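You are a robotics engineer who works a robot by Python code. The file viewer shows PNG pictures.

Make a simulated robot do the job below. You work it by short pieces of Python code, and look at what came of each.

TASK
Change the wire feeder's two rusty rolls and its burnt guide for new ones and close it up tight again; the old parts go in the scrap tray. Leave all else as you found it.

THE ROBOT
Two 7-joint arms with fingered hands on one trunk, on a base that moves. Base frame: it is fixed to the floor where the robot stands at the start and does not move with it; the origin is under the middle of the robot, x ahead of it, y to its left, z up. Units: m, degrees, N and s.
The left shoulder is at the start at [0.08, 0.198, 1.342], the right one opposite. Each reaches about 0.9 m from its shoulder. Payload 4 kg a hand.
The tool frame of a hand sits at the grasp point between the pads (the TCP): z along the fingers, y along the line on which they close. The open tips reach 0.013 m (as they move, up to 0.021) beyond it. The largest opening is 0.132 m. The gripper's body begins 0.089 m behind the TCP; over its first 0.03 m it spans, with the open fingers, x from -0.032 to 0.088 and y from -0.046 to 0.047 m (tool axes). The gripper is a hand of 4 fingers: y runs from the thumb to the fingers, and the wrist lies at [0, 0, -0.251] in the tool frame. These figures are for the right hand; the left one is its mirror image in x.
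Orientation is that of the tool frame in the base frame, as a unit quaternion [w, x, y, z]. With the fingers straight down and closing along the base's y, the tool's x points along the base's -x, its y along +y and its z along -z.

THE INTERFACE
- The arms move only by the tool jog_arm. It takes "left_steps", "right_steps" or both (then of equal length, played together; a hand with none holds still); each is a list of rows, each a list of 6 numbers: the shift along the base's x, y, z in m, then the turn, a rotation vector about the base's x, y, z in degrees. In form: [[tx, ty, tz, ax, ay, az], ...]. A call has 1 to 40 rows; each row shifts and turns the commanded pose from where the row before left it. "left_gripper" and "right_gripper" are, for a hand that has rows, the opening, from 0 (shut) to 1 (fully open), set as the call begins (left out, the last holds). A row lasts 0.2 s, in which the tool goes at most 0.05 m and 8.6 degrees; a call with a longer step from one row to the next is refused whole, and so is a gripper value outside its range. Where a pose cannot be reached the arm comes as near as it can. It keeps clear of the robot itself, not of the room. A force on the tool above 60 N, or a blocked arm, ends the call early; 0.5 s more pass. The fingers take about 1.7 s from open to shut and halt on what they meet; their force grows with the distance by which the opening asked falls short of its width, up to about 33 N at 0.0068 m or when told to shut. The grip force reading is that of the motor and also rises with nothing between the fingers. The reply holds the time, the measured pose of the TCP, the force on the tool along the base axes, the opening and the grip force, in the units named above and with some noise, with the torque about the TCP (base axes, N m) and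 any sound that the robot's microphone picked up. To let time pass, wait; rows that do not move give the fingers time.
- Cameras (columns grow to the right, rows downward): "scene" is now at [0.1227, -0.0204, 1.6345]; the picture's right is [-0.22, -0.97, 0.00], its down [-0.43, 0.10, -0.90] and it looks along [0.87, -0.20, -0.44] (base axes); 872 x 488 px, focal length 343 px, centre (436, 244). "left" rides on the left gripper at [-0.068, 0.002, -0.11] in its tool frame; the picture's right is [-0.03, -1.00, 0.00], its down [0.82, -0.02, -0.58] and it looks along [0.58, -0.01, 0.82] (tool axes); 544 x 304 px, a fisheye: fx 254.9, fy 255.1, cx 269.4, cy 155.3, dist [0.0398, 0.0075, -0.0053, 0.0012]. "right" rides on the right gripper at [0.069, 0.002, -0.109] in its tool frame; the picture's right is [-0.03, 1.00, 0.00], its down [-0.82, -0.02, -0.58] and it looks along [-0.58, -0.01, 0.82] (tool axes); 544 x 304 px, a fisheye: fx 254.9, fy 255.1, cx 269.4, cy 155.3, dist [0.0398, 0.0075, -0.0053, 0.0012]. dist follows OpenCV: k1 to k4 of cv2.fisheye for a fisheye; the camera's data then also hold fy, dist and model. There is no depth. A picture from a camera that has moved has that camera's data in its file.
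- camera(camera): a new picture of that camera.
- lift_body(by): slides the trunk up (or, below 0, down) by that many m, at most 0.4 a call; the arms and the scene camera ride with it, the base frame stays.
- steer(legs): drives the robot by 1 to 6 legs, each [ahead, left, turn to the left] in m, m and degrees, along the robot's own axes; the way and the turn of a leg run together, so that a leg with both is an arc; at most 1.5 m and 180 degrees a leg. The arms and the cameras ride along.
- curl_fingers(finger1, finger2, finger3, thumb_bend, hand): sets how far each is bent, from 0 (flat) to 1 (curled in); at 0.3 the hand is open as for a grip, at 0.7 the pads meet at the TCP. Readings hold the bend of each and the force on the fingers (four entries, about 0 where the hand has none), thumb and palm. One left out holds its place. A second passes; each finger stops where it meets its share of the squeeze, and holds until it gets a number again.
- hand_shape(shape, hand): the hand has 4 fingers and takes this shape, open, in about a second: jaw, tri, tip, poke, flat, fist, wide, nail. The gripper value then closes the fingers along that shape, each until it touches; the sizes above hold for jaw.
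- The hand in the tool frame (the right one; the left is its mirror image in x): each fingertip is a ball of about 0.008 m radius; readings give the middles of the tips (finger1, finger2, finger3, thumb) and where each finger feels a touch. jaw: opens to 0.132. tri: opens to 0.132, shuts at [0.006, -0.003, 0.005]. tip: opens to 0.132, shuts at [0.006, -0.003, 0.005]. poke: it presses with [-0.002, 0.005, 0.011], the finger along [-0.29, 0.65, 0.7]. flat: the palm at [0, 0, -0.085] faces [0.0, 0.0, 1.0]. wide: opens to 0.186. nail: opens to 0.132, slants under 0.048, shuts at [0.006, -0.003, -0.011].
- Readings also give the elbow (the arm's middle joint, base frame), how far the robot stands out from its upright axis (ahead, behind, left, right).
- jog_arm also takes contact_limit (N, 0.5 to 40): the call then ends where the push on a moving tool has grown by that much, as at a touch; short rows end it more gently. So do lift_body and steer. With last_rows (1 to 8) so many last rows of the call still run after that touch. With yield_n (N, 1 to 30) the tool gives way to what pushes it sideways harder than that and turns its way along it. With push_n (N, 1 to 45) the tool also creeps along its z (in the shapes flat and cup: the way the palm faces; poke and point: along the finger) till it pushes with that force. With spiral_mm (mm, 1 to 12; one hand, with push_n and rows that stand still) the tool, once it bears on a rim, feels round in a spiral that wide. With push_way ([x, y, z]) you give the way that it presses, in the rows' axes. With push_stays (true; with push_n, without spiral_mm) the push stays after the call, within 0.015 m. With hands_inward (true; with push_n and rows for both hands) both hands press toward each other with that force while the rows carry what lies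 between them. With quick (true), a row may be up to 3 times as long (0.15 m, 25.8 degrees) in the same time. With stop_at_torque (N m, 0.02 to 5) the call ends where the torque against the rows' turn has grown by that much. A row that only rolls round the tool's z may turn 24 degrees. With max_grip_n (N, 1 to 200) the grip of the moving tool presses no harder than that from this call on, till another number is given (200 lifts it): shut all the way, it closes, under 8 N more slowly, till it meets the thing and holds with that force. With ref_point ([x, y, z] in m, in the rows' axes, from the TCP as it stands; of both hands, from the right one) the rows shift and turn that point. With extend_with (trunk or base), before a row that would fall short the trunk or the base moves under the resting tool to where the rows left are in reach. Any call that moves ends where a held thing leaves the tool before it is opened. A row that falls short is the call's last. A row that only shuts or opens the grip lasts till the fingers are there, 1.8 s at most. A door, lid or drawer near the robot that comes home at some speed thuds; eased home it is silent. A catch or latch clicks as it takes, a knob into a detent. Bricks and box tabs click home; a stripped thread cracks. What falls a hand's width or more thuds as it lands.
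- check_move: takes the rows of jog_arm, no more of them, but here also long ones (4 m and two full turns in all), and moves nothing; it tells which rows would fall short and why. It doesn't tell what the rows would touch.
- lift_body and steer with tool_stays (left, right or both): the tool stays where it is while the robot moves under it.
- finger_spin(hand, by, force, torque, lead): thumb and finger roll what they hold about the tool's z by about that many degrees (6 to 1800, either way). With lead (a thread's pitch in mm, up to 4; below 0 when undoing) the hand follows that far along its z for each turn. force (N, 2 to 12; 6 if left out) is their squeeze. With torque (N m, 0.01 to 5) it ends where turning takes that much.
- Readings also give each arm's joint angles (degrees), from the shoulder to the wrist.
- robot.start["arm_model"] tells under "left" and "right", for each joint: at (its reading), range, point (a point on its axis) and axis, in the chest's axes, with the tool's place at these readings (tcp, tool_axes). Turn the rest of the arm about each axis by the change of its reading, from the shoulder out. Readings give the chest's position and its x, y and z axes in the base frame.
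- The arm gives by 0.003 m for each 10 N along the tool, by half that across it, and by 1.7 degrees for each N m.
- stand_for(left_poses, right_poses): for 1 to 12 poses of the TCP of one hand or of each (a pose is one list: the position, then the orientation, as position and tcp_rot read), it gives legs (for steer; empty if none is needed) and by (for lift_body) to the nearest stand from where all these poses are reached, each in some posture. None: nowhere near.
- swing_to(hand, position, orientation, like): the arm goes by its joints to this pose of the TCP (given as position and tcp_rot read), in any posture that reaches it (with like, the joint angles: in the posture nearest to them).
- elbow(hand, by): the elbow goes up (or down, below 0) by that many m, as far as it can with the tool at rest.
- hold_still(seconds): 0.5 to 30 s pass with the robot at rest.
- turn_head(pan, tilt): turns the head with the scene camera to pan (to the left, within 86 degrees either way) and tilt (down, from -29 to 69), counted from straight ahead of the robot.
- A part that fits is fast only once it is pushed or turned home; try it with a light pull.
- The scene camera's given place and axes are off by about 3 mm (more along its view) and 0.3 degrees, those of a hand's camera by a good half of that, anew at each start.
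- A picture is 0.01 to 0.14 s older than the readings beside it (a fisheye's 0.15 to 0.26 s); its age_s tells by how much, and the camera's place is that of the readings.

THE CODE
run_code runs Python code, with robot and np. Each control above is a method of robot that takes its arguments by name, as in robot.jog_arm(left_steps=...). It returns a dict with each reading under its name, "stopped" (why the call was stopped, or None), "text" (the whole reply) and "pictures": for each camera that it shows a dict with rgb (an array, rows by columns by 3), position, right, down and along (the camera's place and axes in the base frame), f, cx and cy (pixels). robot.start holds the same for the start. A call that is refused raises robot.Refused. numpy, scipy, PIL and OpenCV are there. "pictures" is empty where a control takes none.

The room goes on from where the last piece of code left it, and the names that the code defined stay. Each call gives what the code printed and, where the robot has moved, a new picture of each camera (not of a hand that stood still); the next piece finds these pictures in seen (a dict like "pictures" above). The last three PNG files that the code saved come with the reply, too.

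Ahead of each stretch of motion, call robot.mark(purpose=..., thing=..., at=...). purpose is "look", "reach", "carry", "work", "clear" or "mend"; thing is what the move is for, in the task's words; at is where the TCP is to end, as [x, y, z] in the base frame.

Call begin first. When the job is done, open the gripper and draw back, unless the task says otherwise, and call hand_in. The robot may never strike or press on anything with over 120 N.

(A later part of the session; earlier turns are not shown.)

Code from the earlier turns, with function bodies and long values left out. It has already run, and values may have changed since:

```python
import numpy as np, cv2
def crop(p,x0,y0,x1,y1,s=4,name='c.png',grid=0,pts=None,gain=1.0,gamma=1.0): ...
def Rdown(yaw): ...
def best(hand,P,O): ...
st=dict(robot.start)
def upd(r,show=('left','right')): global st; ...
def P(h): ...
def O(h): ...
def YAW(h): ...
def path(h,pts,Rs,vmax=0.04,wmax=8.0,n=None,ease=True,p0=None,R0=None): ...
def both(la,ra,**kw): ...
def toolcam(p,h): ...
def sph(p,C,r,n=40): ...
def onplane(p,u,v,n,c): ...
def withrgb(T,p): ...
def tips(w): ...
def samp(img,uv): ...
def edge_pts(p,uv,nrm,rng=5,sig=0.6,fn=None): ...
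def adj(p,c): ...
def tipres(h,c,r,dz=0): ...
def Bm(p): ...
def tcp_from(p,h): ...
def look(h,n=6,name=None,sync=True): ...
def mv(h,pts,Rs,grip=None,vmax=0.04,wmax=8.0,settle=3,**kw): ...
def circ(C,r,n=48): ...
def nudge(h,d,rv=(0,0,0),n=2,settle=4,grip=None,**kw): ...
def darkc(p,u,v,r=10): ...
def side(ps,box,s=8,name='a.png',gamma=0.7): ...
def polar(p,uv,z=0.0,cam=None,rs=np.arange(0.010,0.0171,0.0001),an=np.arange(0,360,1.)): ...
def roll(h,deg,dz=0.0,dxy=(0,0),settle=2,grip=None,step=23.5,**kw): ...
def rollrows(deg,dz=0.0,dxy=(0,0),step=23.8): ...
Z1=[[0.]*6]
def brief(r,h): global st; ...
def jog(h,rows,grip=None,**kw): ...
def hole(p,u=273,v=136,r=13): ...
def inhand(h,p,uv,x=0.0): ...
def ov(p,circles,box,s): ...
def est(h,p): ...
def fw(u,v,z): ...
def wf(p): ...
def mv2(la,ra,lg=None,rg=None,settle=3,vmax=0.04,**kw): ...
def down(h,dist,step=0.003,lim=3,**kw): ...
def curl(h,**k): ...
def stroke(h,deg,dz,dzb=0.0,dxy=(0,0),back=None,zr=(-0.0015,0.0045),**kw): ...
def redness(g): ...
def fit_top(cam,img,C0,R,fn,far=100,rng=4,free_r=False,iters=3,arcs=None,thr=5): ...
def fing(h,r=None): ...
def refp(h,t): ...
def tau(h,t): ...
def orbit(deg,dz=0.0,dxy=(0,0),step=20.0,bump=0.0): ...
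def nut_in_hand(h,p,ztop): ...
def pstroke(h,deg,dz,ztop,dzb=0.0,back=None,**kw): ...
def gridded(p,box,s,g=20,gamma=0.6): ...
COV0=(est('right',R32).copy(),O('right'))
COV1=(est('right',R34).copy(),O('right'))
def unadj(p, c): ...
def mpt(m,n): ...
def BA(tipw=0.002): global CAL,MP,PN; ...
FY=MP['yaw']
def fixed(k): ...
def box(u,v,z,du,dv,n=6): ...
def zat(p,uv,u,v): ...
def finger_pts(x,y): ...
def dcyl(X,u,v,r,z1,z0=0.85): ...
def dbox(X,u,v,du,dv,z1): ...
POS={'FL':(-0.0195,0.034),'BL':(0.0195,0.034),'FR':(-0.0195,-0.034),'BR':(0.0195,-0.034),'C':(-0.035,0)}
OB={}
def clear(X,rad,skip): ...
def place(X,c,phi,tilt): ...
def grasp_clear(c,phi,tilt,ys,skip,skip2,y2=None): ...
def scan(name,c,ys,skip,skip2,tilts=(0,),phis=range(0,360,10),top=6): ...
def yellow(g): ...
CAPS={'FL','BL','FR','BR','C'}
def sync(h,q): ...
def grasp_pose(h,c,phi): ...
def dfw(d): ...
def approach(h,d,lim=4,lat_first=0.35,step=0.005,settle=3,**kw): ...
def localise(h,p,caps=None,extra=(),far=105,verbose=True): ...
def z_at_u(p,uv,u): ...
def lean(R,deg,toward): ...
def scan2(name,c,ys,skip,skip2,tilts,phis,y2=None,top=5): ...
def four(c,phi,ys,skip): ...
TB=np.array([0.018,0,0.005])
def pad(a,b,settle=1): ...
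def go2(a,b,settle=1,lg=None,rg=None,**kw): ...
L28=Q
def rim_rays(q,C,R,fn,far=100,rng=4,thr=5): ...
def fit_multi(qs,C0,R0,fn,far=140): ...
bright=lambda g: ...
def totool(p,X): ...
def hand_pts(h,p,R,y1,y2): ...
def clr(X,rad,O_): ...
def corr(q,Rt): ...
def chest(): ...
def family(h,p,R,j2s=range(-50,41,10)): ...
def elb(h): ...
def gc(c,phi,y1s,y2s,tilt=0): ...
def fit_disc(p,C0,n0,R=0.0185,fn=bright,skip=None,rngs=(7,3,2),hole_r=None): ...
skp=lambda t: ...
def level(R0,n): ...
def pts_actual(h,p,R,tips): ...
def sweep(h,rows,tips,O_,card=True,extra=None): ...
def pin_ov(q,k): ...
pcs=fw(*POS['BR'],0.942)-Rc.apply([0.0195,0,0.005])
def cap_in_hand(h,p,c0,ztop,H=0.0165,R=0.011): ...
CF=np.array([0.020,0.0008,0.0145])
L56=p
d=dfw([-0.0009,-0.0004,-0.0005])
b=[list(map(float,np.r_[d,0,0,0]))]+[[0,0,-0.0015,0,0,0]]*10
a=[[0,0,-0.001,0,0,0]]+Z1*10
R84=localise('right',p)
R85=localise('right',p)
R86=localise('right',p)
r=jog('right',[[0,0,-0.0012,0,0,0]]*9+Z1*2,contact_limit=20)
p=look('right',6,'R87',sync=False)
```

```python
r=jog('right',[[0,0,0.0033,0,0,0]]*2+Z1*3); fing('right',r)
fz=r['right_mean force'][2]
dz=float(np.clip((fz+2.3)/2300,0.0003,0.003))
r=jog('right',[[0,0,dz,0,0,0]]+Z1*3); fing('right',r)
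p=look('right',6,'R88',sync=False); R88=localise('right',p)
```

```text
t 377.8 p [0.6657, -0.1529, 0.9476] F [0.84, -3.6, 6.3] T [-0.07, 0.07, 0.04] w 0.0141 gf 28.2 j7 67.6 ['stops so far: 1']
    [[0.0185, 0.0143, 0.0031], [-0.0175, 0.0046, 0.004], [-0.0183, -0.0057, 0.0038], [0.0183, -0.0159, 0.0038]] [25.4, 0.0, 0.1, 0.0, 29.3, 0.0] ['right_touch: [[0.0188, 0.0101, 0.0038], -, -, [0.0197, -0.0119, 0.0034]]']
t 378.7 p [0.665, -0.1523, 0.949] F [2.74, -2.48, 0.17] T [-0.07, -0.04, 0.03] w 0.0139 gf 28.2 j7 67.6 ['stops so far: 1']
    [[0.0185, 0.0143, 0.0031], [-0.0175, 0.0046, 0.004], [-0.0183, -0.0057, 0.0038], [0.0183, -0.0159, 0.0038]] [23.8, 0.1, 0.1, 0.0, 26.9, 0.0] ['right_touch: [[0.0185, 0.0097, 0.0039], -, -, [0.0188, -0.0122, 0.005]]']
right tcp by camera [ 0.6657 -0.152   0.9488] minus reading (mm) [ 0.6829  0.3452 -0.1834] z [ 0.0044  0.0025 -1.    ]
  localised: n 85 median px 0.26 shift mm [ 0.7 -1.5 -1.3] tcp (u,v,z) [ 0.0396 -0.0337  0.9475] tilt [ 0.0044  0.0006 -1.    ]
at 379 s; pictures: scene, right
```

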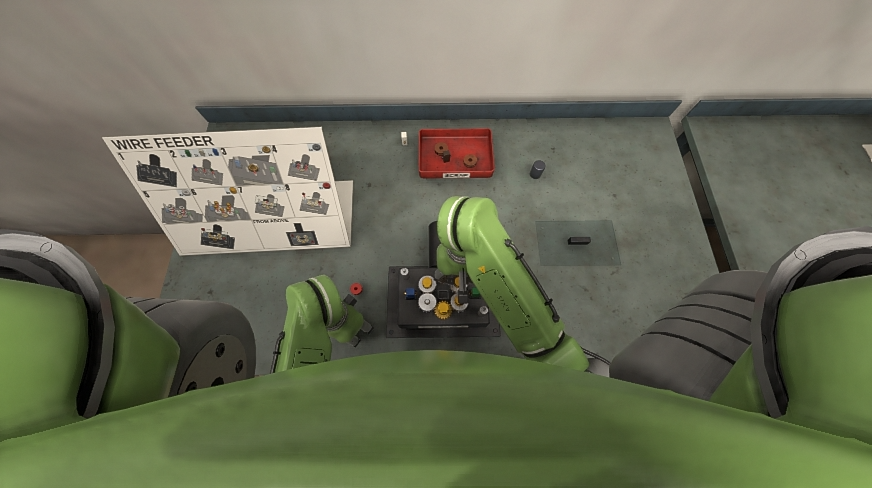

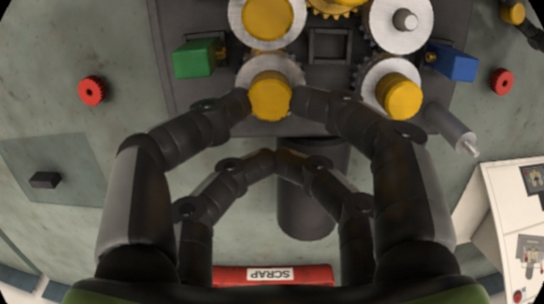

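```python
r=jog('right',[[0,0,0.0015,0,0,0]]+Z1*3); fing('right',r)
p=look('right',6,'R89',sync=False); R89=localise('right',p)
```

```text
t 379.8 p [0.6651, -0.1523, 0.9493] F [1.48, -2.5, -0.01] T [-0.07, -0.08, 0.03] w 0.0137 gf 28.1 j7 67.6 ['stops so far: 1']
    [[0.018, 0.015, 0.0043], [-0.0175, 0.0046, 0.004], [-0.0183, -0.0057, 0.0038], [0.0183, -0.0159, 0.0038]] [23.4, 0.1, 0.0, 0.1, 26.0, 0.0] ['right_touch: [[0.0187, 0.0106, 0.0043], -, -, [0.019, -0.0122, 0.0043]]']
right tcp by camera [ 0.6659 -0.1521  0.949 ] minus reading (mm) [ 0.7563  0.217  -0.2773] z [ 0.006   0.0019 -1.    ]
  localised: n 86 median px 0.31 shift mm [ 0.8 -1.4 -1. ] tcp (u,v,z) [ 0.0398 -0.0337  0.948 ] tilt [ 0.0061  0.0003 -1.    ]
at 380 s; pictures: scene
```

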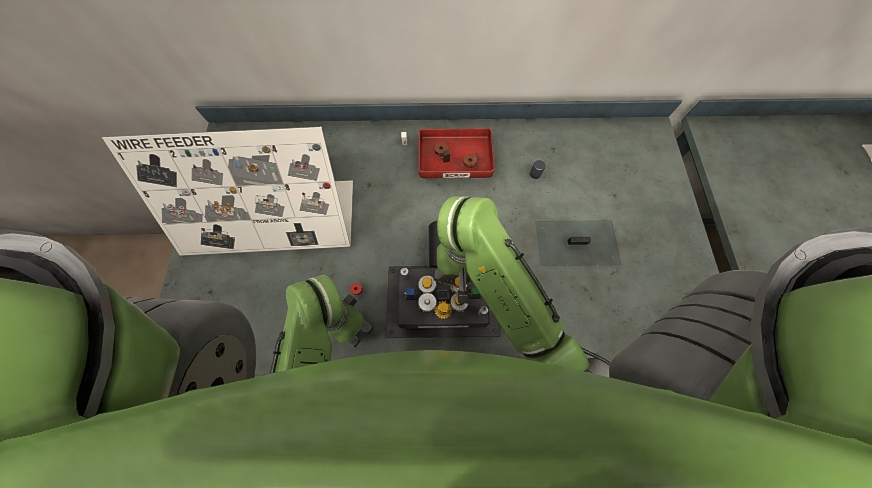

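```python
r=jog('right',[[0,0,0.0015,0,0,0]]+Z1*3); fing('right',r); print(st['chest position'])
p=look('right',6,'R90',sync=False); R90=localise('right',p); side([R86,R88,R89,R90],(230,45,315,130),4,'a.png')
```

```text
t 380.7 p [0.6658, -0.1526, 0.9491] F [2.84, -1.45, -3.51] T [0.01, -0.14, 0.06] w 0.0133 gf 27.9 j7 67.5 ['stops so far: 1']
    [[0.018, 0.015, 0.0043], [-0.0175, 0.0046, 0.004], [-0.0183, -0.0057, 0.0038], [0.019, -0.0159, 0.0042]] [23.2, 0.0, 0.0, 0.0, 25.6, 0.0] ['right_touch: [[0.019, 0.0101, 0.004], -, -, [0.019, -0.0114, 0.0035]]']
[0.3707, -0.1582, 1.4108]
right tcp by camera [ 0.6655 -0.1543  0.9484] minus reading (mm) [-0.325  -1.7095 -0.6995] z [ 0.0089 -0.0001 -1.    ]
  localised: n 84 median px 0.24 shift mm [ 1.   0.7 -0.1] tcp (u,v,z) [ 0.0397 -0.0339  0.9483] tilt [ 0.0094 -0.     -1.    ]
at 381 s; pictures: scene, a.png
```

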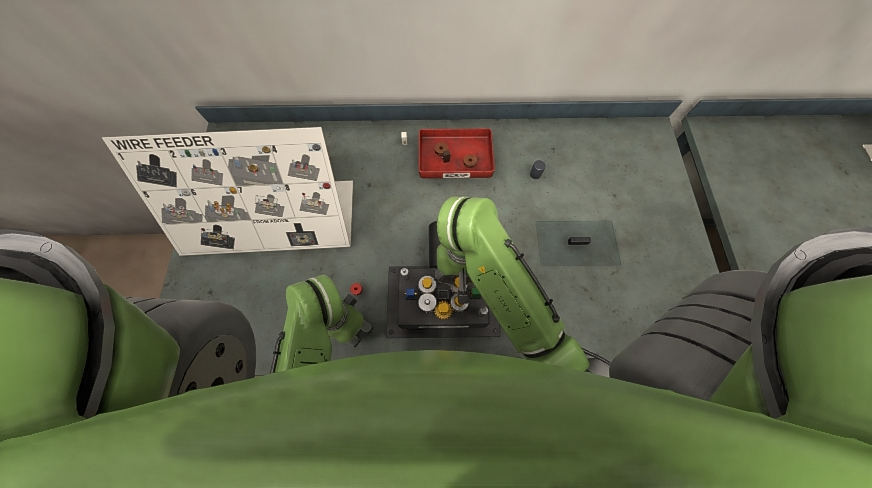

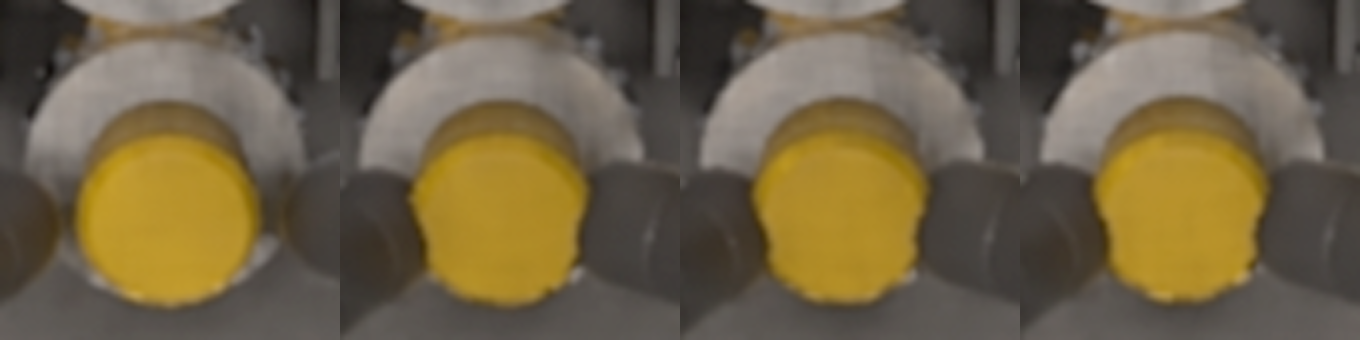

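```python
robot.mark(purpose='clear',thing='cap of the back right roll',at=list(map(float,pcs+[0,0,0.04])))
r=jog('right',[[0,0,-0.0012,0,0,0]]+Z1*3,grip=0.21); fing('right',r); fing('left',r)
CAPS.add('BR')
p=look('left',6,'L57',sync=False); L57=p; print(p['tcp'],P('left'))
for q in (L28,L57): print(cap_in_hand('left',q,(0.018,0),0.0))
side([L28,L56,L57],(235,125,305,195),6,'a.png')
p=look('right',6,'R91',sync=False); R91=localise('right',p); crop(p,150,0,390,240,4,'b.png',grid=50)
```

```text
t 382.0 p [0.6653, -0.1529, 0.9505] F [0.7, -0.25, -0.65] T [0.01, -0.01, -0.04] w 0.0305 gf 0.0 j7 67.4 ['stops so far: 1']
    [[0.018, 0.0232, 0.0052], [-0.018, 0.0205, 0.0043], [-0.0174, -0.0202, 0.0046], [0.0177, -0.0253, 0.0056]] [0.1, 0.0, 0.0, 0.1, 0.0, 0.0] []
    [[-0.0185, 0.0067, 0.0039], [0.0175, 0.0159, 0.0043], [0.0175, -0.0134, 0.0045], [-0.0179, -0.0028, 0.0038]] [0.0, 24.2, 23.6, 0.0, 0.0, 0.0] ['left_touch: [-, [0.0186, 0.0116, 0.0056], [0.0202, -0.0105, 0.0036], -]']
left tcp by camera [0.5223 0.064  0.8653] minus reading (mm) [-0.3816 -2.1713 -0.7222] z [-0.0022 -0.0006 -1.    ]
[0.5223 0.064  0.8653] [0.5227 0.0662 0.866 ]
[array([ 0.0167, -0.0001,  0.0007]), array([0.017 , 0.0006, 0.0165])]
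[array([0.022 , 0.0008, 0.0007]), array([0.0208, 0.0005, 0.0165])]
right tcp by camera [ 0.6646 -0.1519  0.9495] minus reading (mm) [-0.728   0.9986 -0.9797] z [ 0.0059  0.0021 -1.    ]
  localised: n 111 median px 0.37 shift mm [ 0.4 -0.2 -1.1] tcp (u,v,z) [ 0.0384 -0.0321  0.9484] tilt [ 0.0058  0.0012 -1.    ]
at 382 s; pictures: scene, right, a.png, b.png
```

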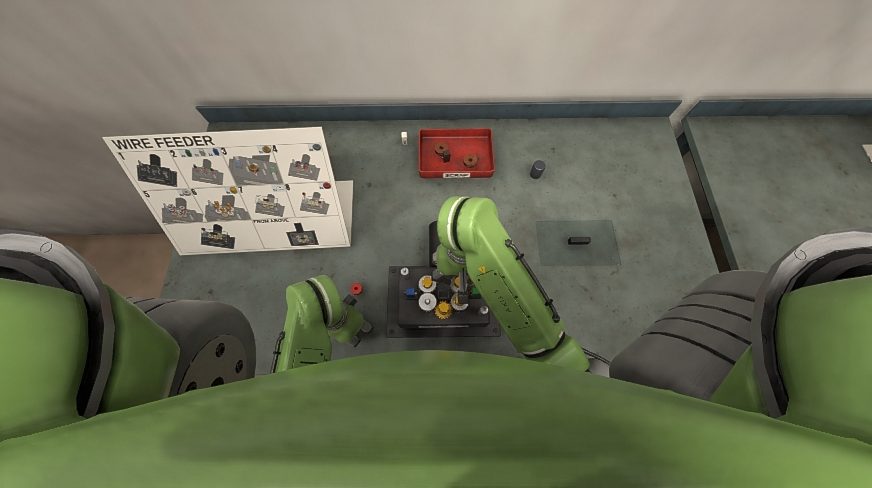

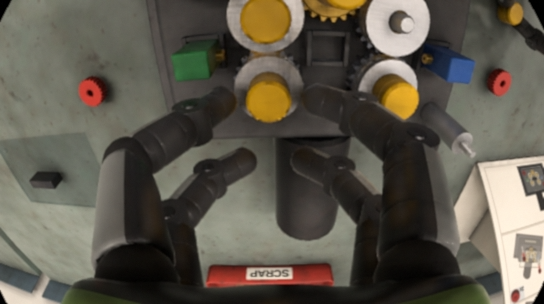

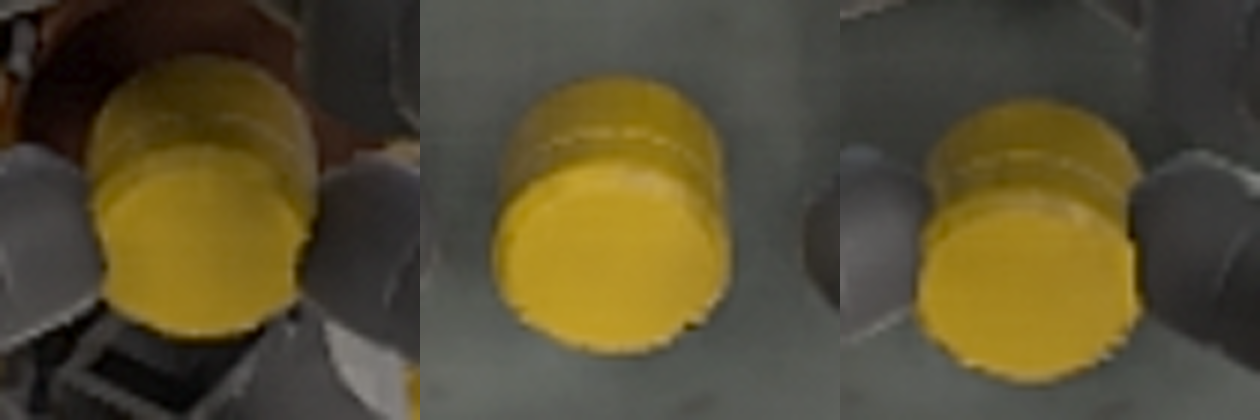

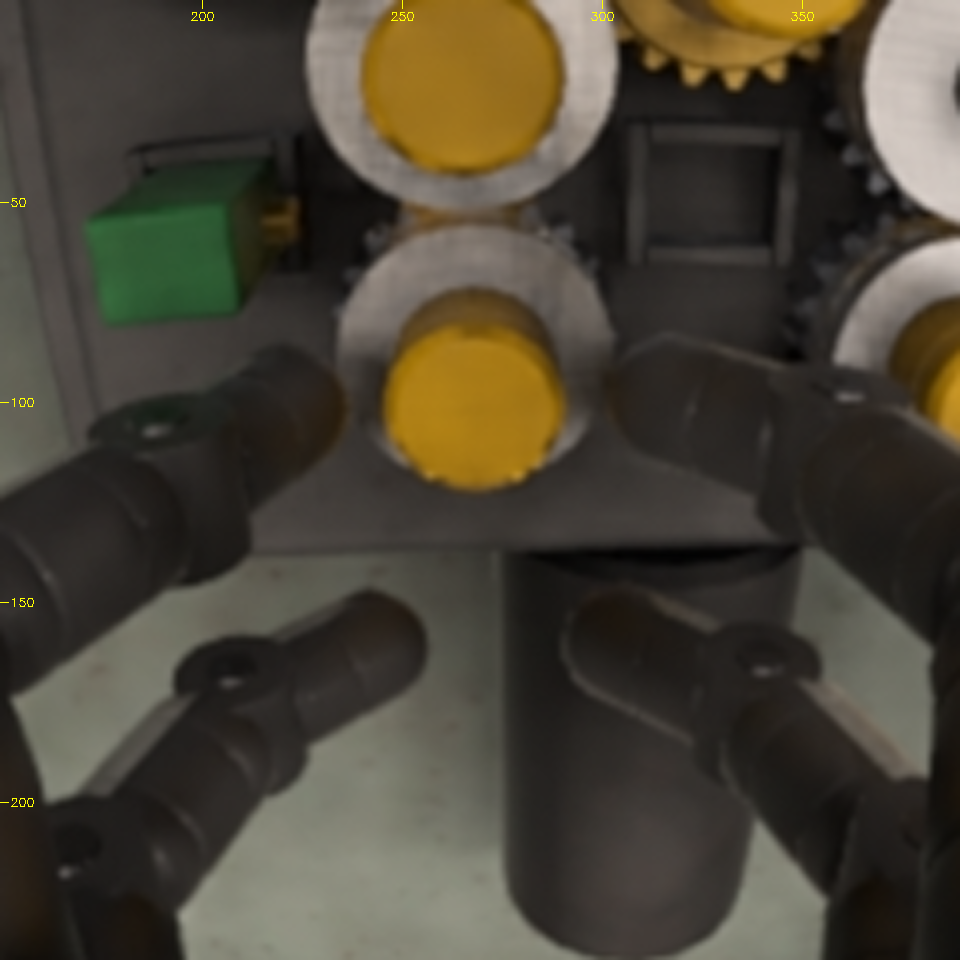

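```python
print(COV1,wf(COV1))
Rcov=Rdown(101.1); sync('right',R91)
b=path('right',[P('right')+[0,0,0.035],fw(0.12,-0.13,0.99),fw(0.155,-0.24,0.965),np.array(COV1)+[0,0,0.045]],[O('right'),Rdown(40),Rdown(72),Rcov],vmax=0.02)
d=L57['R'].apply([0.0025,0.0005,-0.0025])
a=Z1*4+[list(map(float,np.r_[d,0,0,0]))]
print(len(b))
robot.mark(purpose='reach',thing='cover',at=list(map(float,np.array(COV1)+[0,0,0.045])))
r=go2(a,b,settle=2,lg=0.21); elb('right'); fing('left',r)
p=look('left',6,'L58',sync=False); L58=p; print(cap_in_hand('left',p,(0.018,0),p['tcp'][2]-0.8665)); crop(p,150,60,390,280,4,'a.png',grid=50)
```

```text
Traceback (most recent call last):
  File "code158", line 1, in <module>
    print(COV1,wf(COV1))
               ~~^^^^^^
  File "code41", line 6, in wf
    c,s=np.cos(np.radians(FY)),np.sin(np.radians(FY)); d=np.array(p)-FC; return np.array([c*d[0]+s*d[1],-s*d[0]+c*d[1],d[2]])
                                                         ~~~~~~~~^^^
ValueError: setting an array element with a sequence. The requested array has an inhomogeneous shape after 1 dimensions. The detected shape was (2,) + inhomogeneous part.
at 382 s; pictures: none, as the robot has not moved
```

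```python
print(COV1,COV0); pc1=np.array(COV1[0]); pc0=np.array(COV0[0]); print(wf(pc1))
Rcov=Rdown(101.1); sync('right',R91)
b=path('right',[P('right')+[0,0,0.035],fw(0.12,-0.13,0.99),fw(0.155,-0.24,0.965),pc1+[0,0,0.045]],[O('right'),Rdown(40),Rdown(72),Rcov],vmax=0.02)
d=L57['R'].apply([0.0025,0.0005,-0.0025])
a=Z1*4+[list(map(float,np.r_[d,0,0,0]))]
print(len(b))
robot.mark(purpose='reach',thing='cover',at=list(map(float,pc1+[0,0,0.045])))
r=go2(a,b,settle=2,lg=0.21); elb('right'); fing('left',r)
p=look('left',6,'L58',sync=False); L58=p; print(cap_in_hand('left',p,(0.018,0),p['tcp'][2]-0.8665)); crop(p,150,60,390,280,4,'a.png',grid=50)
```

```text
(array([ 0.8241, -0.4363,  0.8725]), Rotation.from_matrix(array([[ 0.1923, -0.9813, -0.0012],
                            [-0.9813, -0.1923, -0.0001],
                            [-0.0001,  0.0012, -1.    ]]))) (array([ 0.6203, -0.1281,  0.9762]), Rotation.from_matrix(array([[ 0.193 , -0.9812,  0.0002],
                            [-0.9812, -0.193 , -0.0005],
                            [ 0.0005, -0.0001, -1.    ]])))
[ 0.1408 -0.3413  0.8725]
22
t 387.1 p [0.5249, 0.0629, 0.869] F [0.38, 0.22, -0.24] T [-0.03, -0.01, 0.01] w 0.0283 gf 0.1 j7 23.9 ['stops so far: 1']
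t 387.1 p [0.8245, -0.4385, 0.9205] F [-0.08, 0.03, 0.1] T [0.01, 0.02, 0.01] w 0.0277 gf 0.1 j7 -69.3 ['stops so far: 1']
   q [26.7, -30.3, 68.7, 59.5, 138.0, 121.5, -69.3] link end [ 0.002 -0.16  -0.145] elbow [ 0.121 -0.219 -0.254] chest z 1.4201
    [[-0.0178, 0.0214, 0.0053], [0.0177, 0.0224, 0.0051], [0.0187, -0.0221, 0.0047], [-0.0179, -0.0223, 0.0048]] [0.0, 0.0, 0.0, 0.1, 0.0, 0.0] []
left tcp by camera [0.5273 0.0615 0.868 ] minus reading (mm) [ 2.3647 -1.4258 -0.9774] z [-0.0042  0.0004 -1.    ]
[array([0.0154, 0.    , 0.0022]), array([ 0.0152, -0.0001,  0.018 ])]
at 387 s; pictures: scene, right, left, a.png
```

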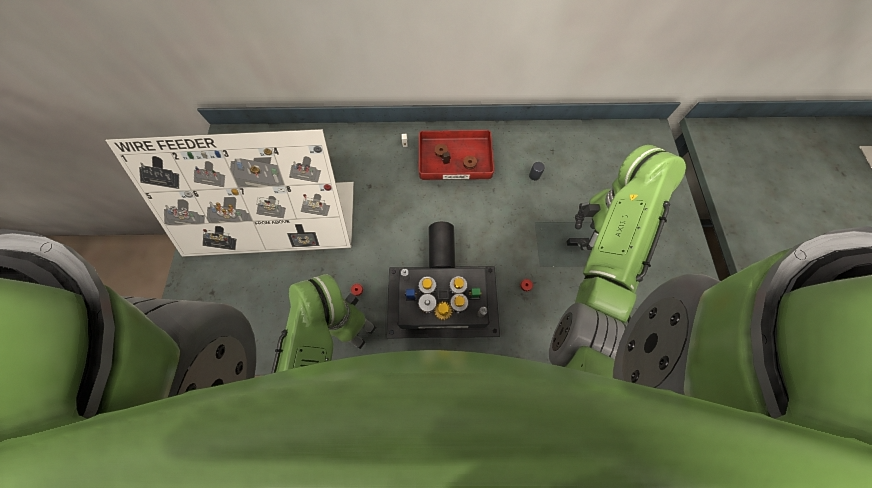

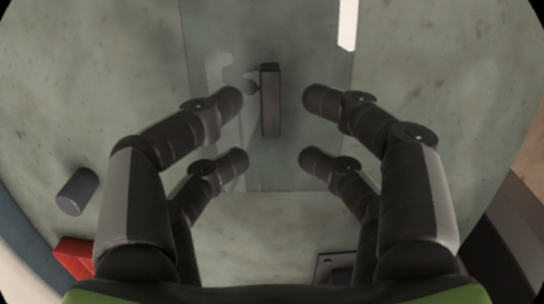

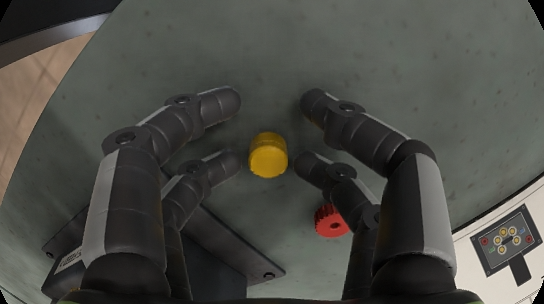

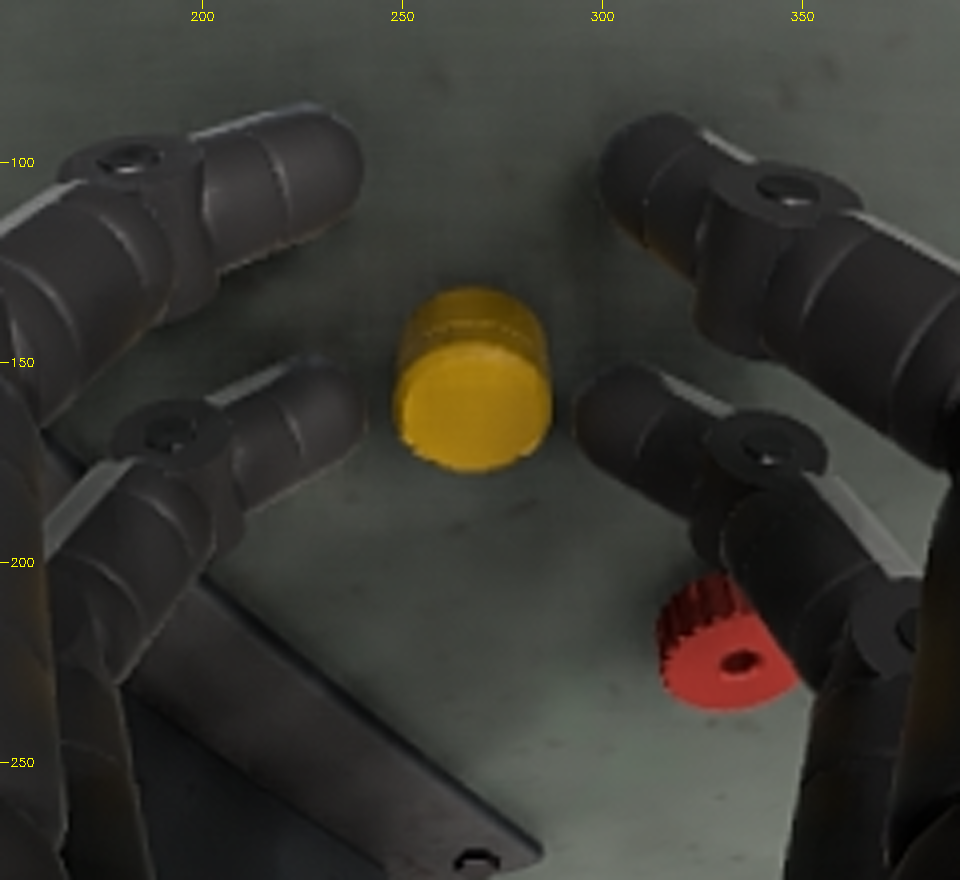

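```python
d=L58['R'].apply([-0.0014,0,0.0004])
robot.mark(purpose='reach',thing='cap of the front left roll',at=list(map(float,P('left')+d)))
r=jog('left',[list(map(float,np.r_[d,0,0,0]))]+Z1*6,grip=0.0); fing('left',r)
p=look('left',6,'L59',sync=False); L59=p; print(cap_in_hand('left',p,(0.018,0),p['tcp'][2]-0.8665)); side([L28,L58,L59],(235,125,305,195),6,'a.png')
```

```text
t 389.0 p [0.5249, 0.0632, 0.8679] F [0.12, -0.03, 0.2] T [-0.02, 0.02, 0.0] w 0.0045 gf 27.7 j7 23.9 ['stops so far: 1']
    [[-0.0173, 0.0044, 0.0041], [0.0173, 0.016, 0.0058], [0.0182, -0.0145, 0.0046], [-0.0179, -0.0037, 0.0046]] [0.0, 24.5, 24.8, 0.0, 0.0, 0.1] ['left_touch: [-, [0.0164, 0.0114, 0.0048], [0.0179, -0.0106, 0.0051], -]']
left tcp by camera [0.525  0.0631 0.8679] minus reading (mm) [ 0.0502 -0.0639  0.0048] z [-0.0036 -0.0011 -1.    ]
[array([0.0161, 0.0003, 0.0021]), array([0.0154, 0.0004, 0.0179])]
at 389 s; pictures: scene, left, a.png
```

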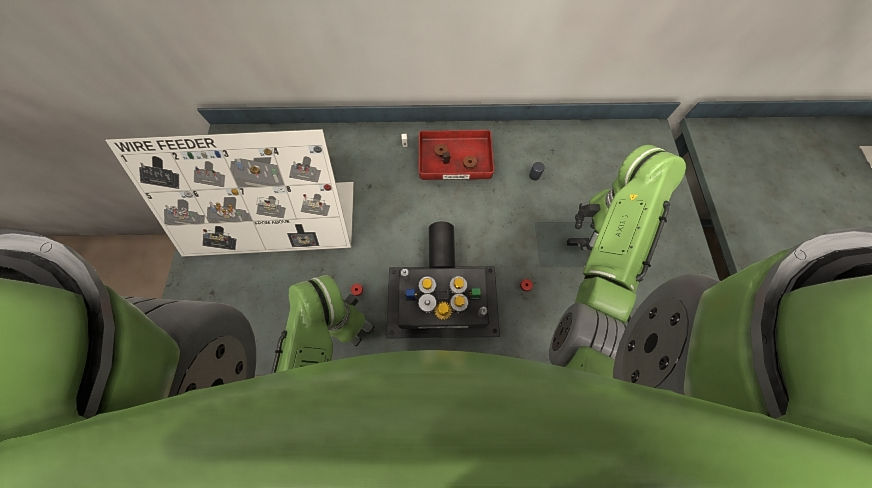

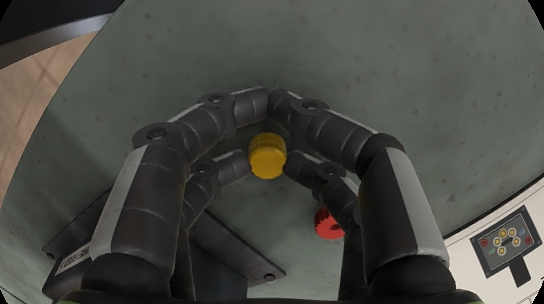

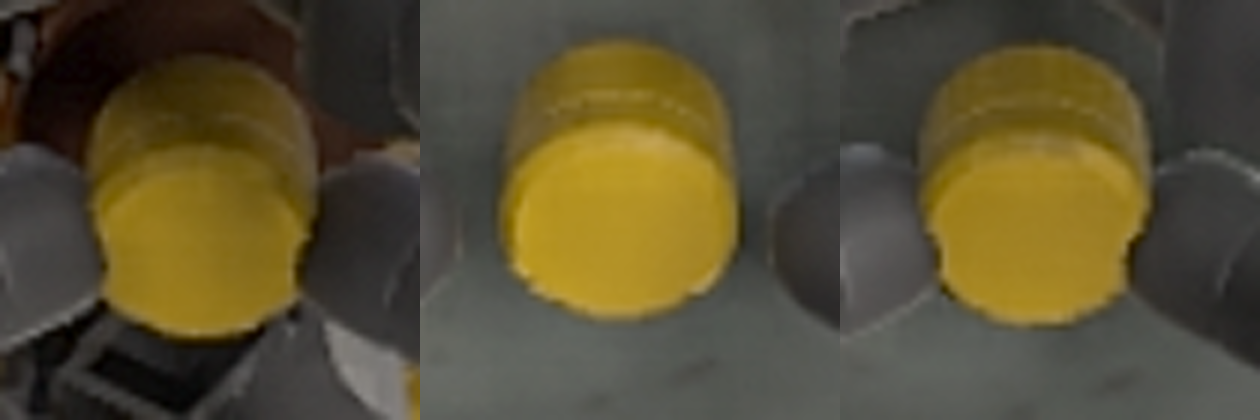

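```python
sync('left',L59)
CFl=np.array([0.0157,0.0003,0.0179]); Rf=Rdown(134)
pfs=fw(*POS['FL'],0.931)-Rf.apply(CFl); print(wf(pfs))
robot.mark(purpose='carry',thing='cap of the front left roll',at=list(map(float,pfs)))
a=path('left',[fw(-0.055,0.192,0.925),fw(-0.048,0.135,0.978),fw(-0.034,0.07,0.98),pfs+[0,0,0.02]],[O('left'),Rdown(143),Rf,Rf],vmax=0.02)
O2=dict(OB); [O2.pop(k) for k in ('capFL','guide','tubeguide')]
print(sweep('left',a,np.array(st['left_fingertips']),O2,card=False,extra=circ(CFl,0.011,8)),robot.check_move(left_steps=a)['text'][:30])
r=jog('left',a+Z1*2); elb('left')
p=look('left',6,'L60',sync=False); L60=localise('left',p); crop(p,150,60,390,280,4,'a.png',grid=50)
print(cap_in_hand('left',p,(0.016,0),0.0014)); print(wf(L60['tcp']+L60['R'].apply(CFl)))
```

```text
[-0.0278  0.0473  0.9489]
(0.0092, 'pinFL', 13) every row is in reach
left fin
t 392.7 p [0.5858, -0.0863, 0.9689] F [0.49, -0.05, -0.3] T [-0.02, -0.01, -0.03] w 0.0045 gf 27.5 j7 22.8 ['stops so far: 1']
   q [-49.5, -44.5, 46.5, 110.8, 119.4, 148.1, 22.8] link end [ 0.001  0.287 -0.12 ] elbow [ 0.029  0.255 -0.286] chest z 1.4222
left tcp by camera [ 0.5852 -0.0868  0.9682] minus reading (mm) [-0.5659 -0.5482 -0.679 ] z [ 0.0013  0.003  -1.    ]
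  localised: n 93 median px 0.23 shift mm [-0.9  0.5 -0.8] tcp (u,v,z) [-0.0282  0.0477  0.9674] tilt [ 0.0006  0.0039 -1.    ]
[array([0.0161, 0.0004, 0.0021]), array([0.0165, 0.0004, 0.0179])]
[-0.0199  0.0345  0.9494]
at 393 s; pictures: scene, left, a.png
```

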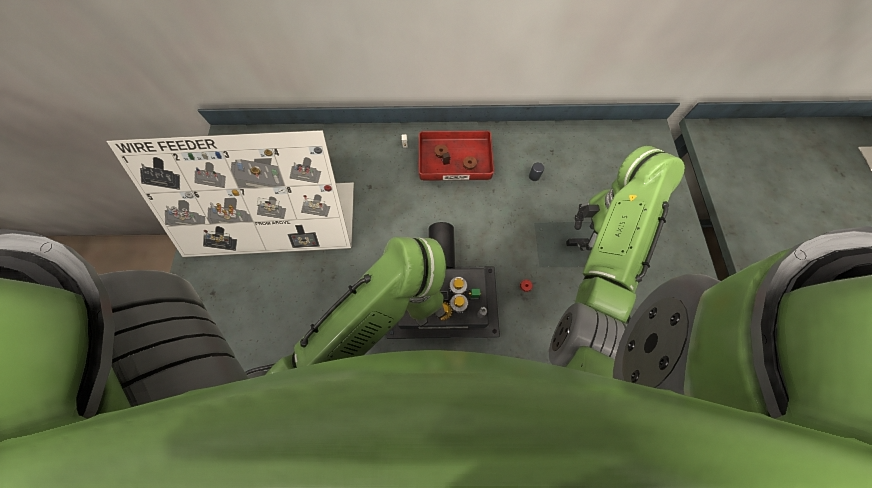

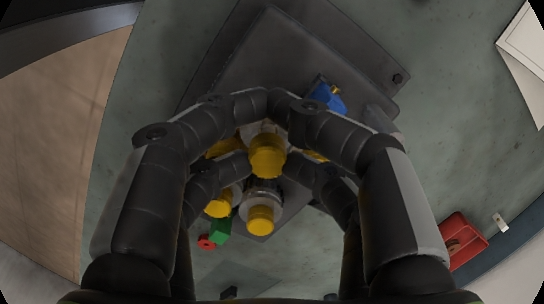

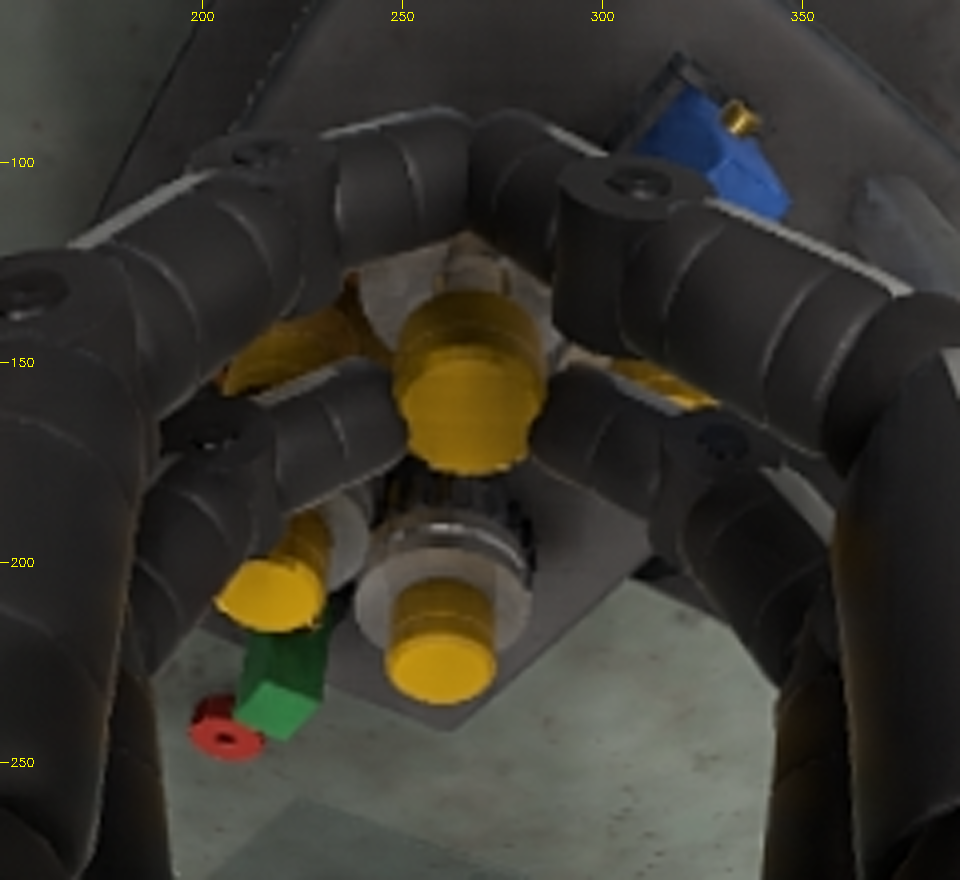

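```python
robot.mark(purpose='work',thing='cap of the front left roll',at=list(map(float,pfs)))
d=dfw([0.0003,-0.0004,-0.003])
r=jog('left',[list(map(float,np.r_[d,0,0,0]))]+[[0,0,-0.003,0,0,0]]+[[0,0,-0.002,0,0,0]]*6,contact_limit=7); fing('left',r)
p=look('left',6,'L61',sync=False); L61=localise('left',p); ft=wf(L61['tcp']+L61['R'].apply(CFl)); print(ft)
if ft[2]<0.937:
    n=int(np.ceil((ft[2]-0.931+0.0115)/0.0012))
    r=jog('left',[[0,0,-0.0012,0,0,0]]*n+Z1*2,contact_limit=20); fing('left',r)
    p=look('left',6,'L62',sync=False); L62=localise('left',p); print(wf(L62['tcp']+L62['R'].apply(CFl)))
crop(p,150,60,390,280,4,'a.png',grid=50)
```

```text
t 394.7 p [0.5841, -0.0868, 0.9498] F [1.4, 0.7, 0.8] T [0.0, -0.03, 0.04] w 0.0042 gf 27.9 j7 26.7 ['stops so far: 1']
    [[-0.0173, 0.0044, 0.0041], [0.0175, 0.015, 0.0057], [0.0182, -0.0145, 0.0046], [-0.0179, -0.0037, 0.0046]] [0.0, 24.3, 25.4, 0.0, 0.1, 0.1] ['left_touch: [-, [0.0169, 0.0114, 0.0053], [0.0178, -0.0101, 0.005], -]']
left tcp by camera [ 0.5845 -0.0852  0.9507] minus reading (mm) [0.4087 1.6047 0.8658] z [ 0.0046  0.0034 -1.    ]
  localised: n 131 median px 0.26 shift mm [-0.2 -1.3 -0. ] tcp (u,v,z) [-0.0283  0.0477  0.9507] tilt [ 0.0044  0.0031 -1.    ]
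[-0.0199  0.0344  0.9328]
t 397.6 p [0.5847, -0.0875, 0.9486] F [1.2, 0.7, 4.8] T [-0.07, -0.05, 0.03] w 0.0047 gf 28.5 j7 28.1 ['heard: snap', 'stops so far: 1', "stopped in row 12 (left hand): the force on the tool changed by as much as was asked; the commanded pose now lies on the row's line, as far along as the tool got"]
    [[-0.0173, 0.0044, 0.0041], [0.018, 0.015, 0.0045], [0.0182, -0.0145, 0.0043], [-0.0179, -0.0037, 0.0046]] [0.1, 27.7, 28.9, 0.0, 0.1, 0.1] ['left_touch: [-, [0.017, 0.0115, 0.0037], [0.018, -0.0097, 0.0039], -]']
left tcp by camera [ 0.5846 -0.0869  0.9476] minus reading (mm) [-0.0594  0.5657 -0.9691] z [ 0.0099 -0.003  -0.9999]
  localised: n 136 median px 0.35 shift mm [ 0.2  0.2 -0.5] tcp (u,v,z) [-0.0278  0.0473  0.9472] tilt [ 0.0102 -0.0021 -0.9999]
[-0.0193  0.0339  0.9294]
at 398 s; pictures: scene, left, a.png
```

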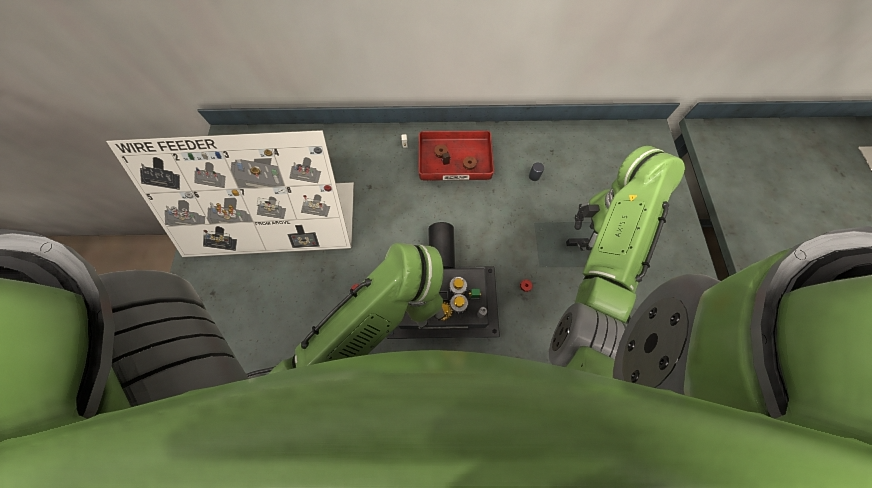

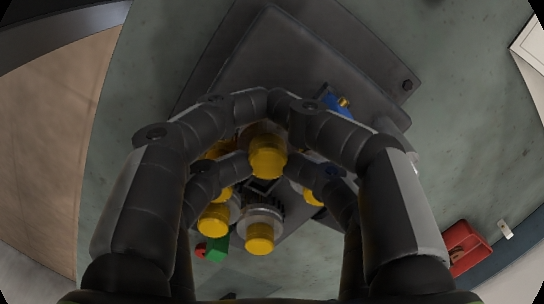

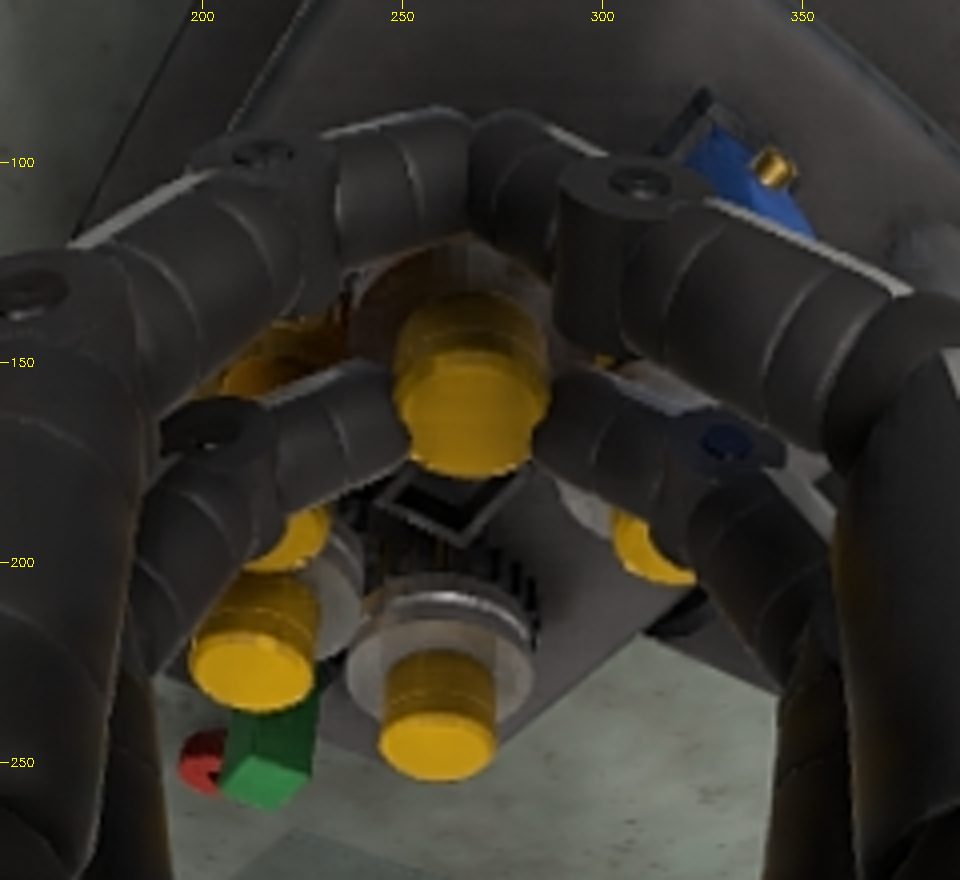

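```python
r=jog('left',[[0,0,0.002,0,0,0]]*2+Z1*3); fz=r['left_mean force'][2]
if fz>-1.8:
    r=jog('left',[[0,0,0.0014,0,0,0]]+Z1*3); fz=r['left_mean force'][2]
print(fz)
if fz<-1.8 and 'heard' not in r['text']:
    robot.mark(purpose='clear',thing='cap of the front left roll',at=list(map(float,pfs+[0,0,0.04])))
    r=jog('left',[[0,0,-0.001,0,0,0]]+Z1*3,grip=0.21); fing('left',r); CAPS.add('FL')
p=look('left',6,'L63',sync=False); L63=localise('left',p); crop(p,150,60,390,280,4,'a.png',grid=50)
```

```text
t 398.6 p [0.585, -0.0866, 0.9502] F [3.74, -1.46, -1.36] T [0.04, 0.02, -0.03] w 0.0047 gf 27.8 j7 26.9 ['stops so far: 1']
t 399.5 p [0.5851, -0.0865, 0.9506] F [3.31, -2.55, -4.43] T [0.08, 0.06, 0.03] w 0.0047 gf 27.8 j7 26.7 ['stops so far: 1']
-4.43
t 400.7 p [0.5812, -0.0867, 0.9511] F [0.5, -0.45, -0.21] T [0.02, -0.01, -0.01] w 0.0275 gf 0.1 j7 26.7 ['stops so far: 1']
    [[-0.0186, 0.0208, 0.0043], [0.0177, 0.0226, 0.0049], [0.0183, -0.0223, 0.0052], [-0.018, -0.0225, 0.0056]] [0.0, 0.0, 0.1, 0.0, 0.0, 0.0] []
left tcp by camera [ 0.5841 -0.0873  0.9502] minus reading (mm) [ 2.8719 -0.5552 -0.9355] z [-0.0017  0.0032 -1.    ]
  localised: n 194 median px 0.40 shift mm [-0.7  0.9 -1.4] tcp (u,v,z) [-0.0292  0.0479  0.9488] tilt [-0.0025  0.0047 -1.    ]
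at 401 s; pictures: scene, left, a.png
```

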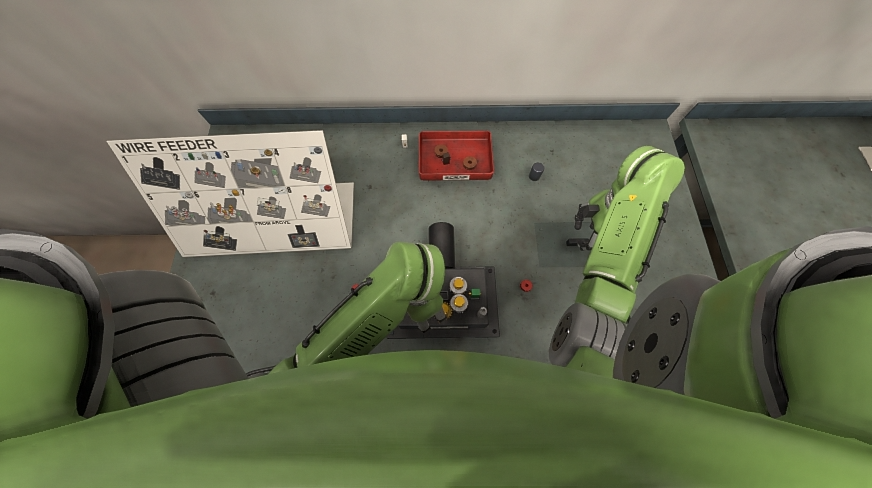

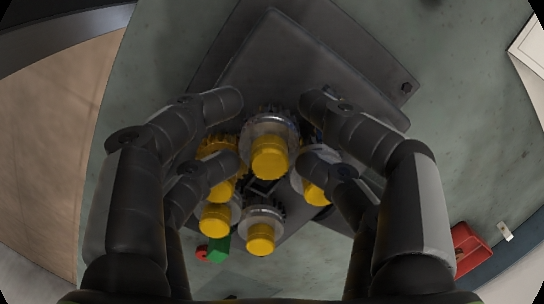

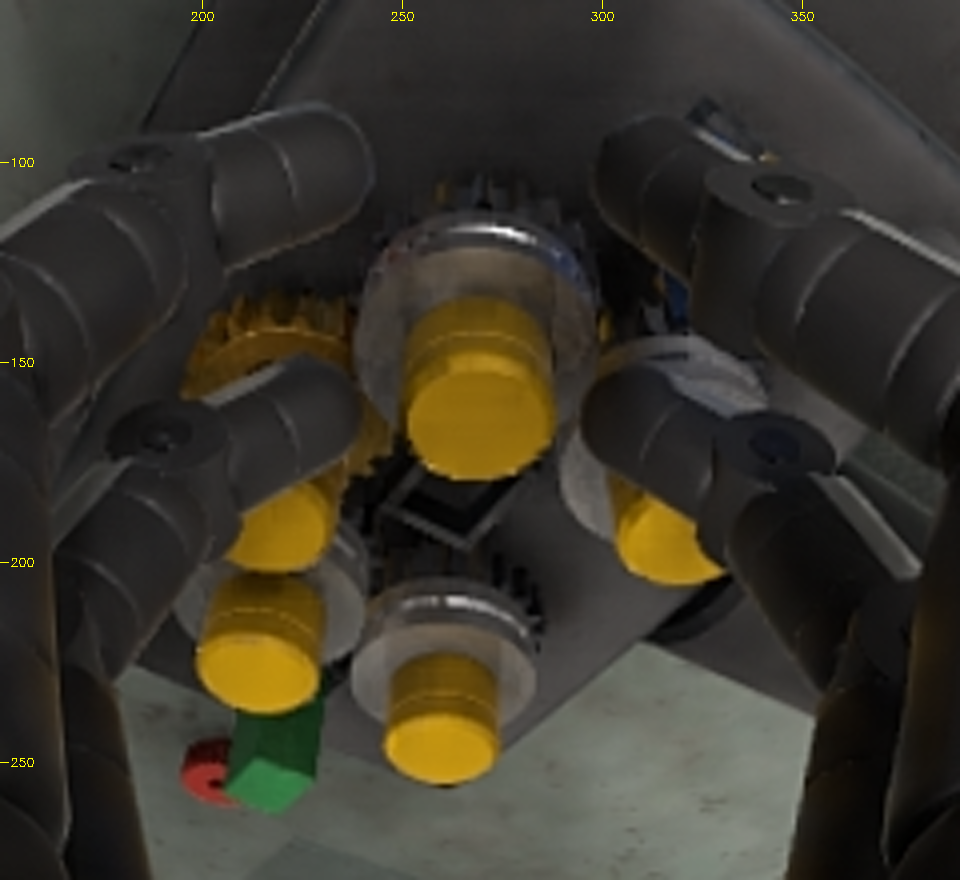

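```python
O3={k:v for k,v in OB.items() if k not in ('guide','tubeguide')}
def gpose(c,yaw,tilt,toward):
    R=Rdown(yaw); R=lean(R,tilt,toward) if tilt else R
    return fw(*c)-R.apply(TB),R
for z in (0.940,0.942):
  for tilt in (0,5,10):
    p_,R=gpose((0,0,z),FY,tilt,0)
    print(z,tilt,[ (round(c[0]*1000,1),c[1]) for c in [clr(*hand_pts('left',p_,R,(a,-a),(b,-b)),O3) for a,b in ((0.005,0.015),(0.0195,0.0195),(0.021,0.021))]])
sync('left',L63)
for ln in (0,4,8,12,15):
    p_,R=gpose((0.452,0.097,0.880),FY+90,ln,0)
    a=path('left',[P('left')+[0,0,0.035],fw(0.2,0.10,0.99),p_+[0,0,0.05],p_],[O('left'),R,R,R],vmax=0.04)
    print(ln,robot.check_move(left_steps=a)['text'].split('\n')[0][:330])
```

```text
0.94 0 [(1.9, 'capBR'), (-2.0, 'capBL'), (-2.4, 'capBL')]
0.94 5 [(1.1, 'capFL'), (-1.6, 'capBL'), (-2.0, 'capBR')]
0.94 10 [(0.2, 'capFL'), (-0.9, 'capBR'), (-1.5, 'capBL')]
0.942 0 [(2.8, 'capBR'), (-1.4, 'capBL'), (-1.8, 'capBL')]
0.942 5 [(2.0, 'capFL'), (-0.8, 'capBR'), (-1.3, 'capBR')]
0.942 10 [(1.1, 'capFL'), (-0.1, 'capFL'), (-0.5, 'capFL')]
0 left hand would fall short: row 15, 16, 17, 18 (row 15: the arm is stretched; short by 0.017 m and 0.0 degrees; the last pose is in reach with the trunk moved by -0.15 m; with extend_with the robot looks for a place from which the rows are in reach)
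4 left hand would fall short: row 16, 17, 18 (row 16: the arm is stretched; short by 0.013 m and 0.0 degrees; the last pose is in reach with the trunk moved by -0.1 m; with extend_with the robot looks for a place from which the rows are in reach)
8 left hand would fall short: row 17, 18 (row 17: the arm is stretched; short by 0.008 m and 0.0 degrees; the last pose is in reach with the trunk moved by -0.05 m; with extend_with the robot looks for a place from which the rows are in reach)
12 every row is in reach
15 every row is in reach
at 401 s; pictures: scene
```

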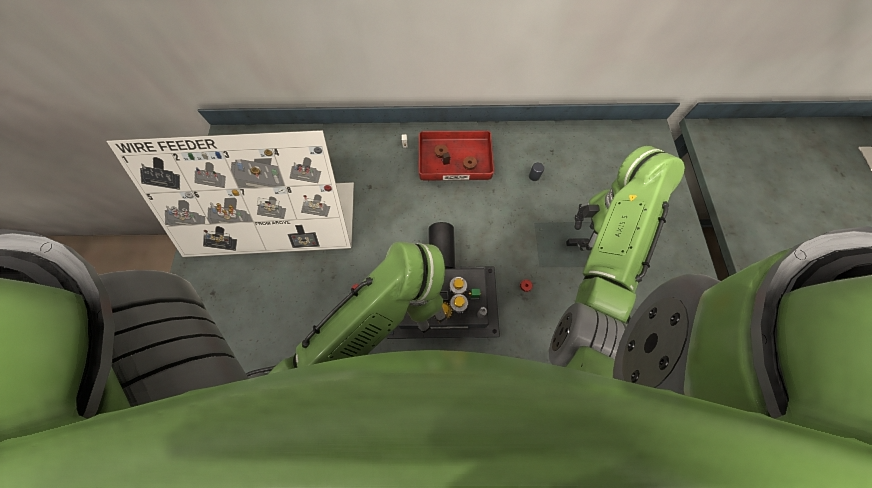

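```python
print(robot.check_move(right_steps=[[0,0,0.02,0,0,0]]*5)['text'].split('\n')[0])
for q,e1,e2 in family('right',P('right')+[0,0,0.1],O('right')): print('  ',np.round(q),np.round(e1,3),np.round(e2,3))
pg,Rg=gpose((0.452,0.097,0.880),FY+90,5,0)
a=path('left',[P('left')+[0,0,0.038],fw(0.10,0.075,1.005),fw(0.30,0.10,1.015),pg+[0,0,0.135]],[O('left'),Rdown(122),lean(Rdown(106),3,0),Rg],vmax=0.035)
print(len(a),robot.check_move(left_steps=a)['text'].split('\n')[0][:300],sweep('left',a,np.array(st['left_fingertips']),O3,card=False))
```

```text
every row is in reach
   [ 27. -30.  76.  67. 119. 149. -88.] [ 0.003 -0.16  -0.145] [ 0.133 -0.225 -0.237]
18 every row is in reach (0.0011, 'capC', 0)
at 401 s; pictures: scene
```

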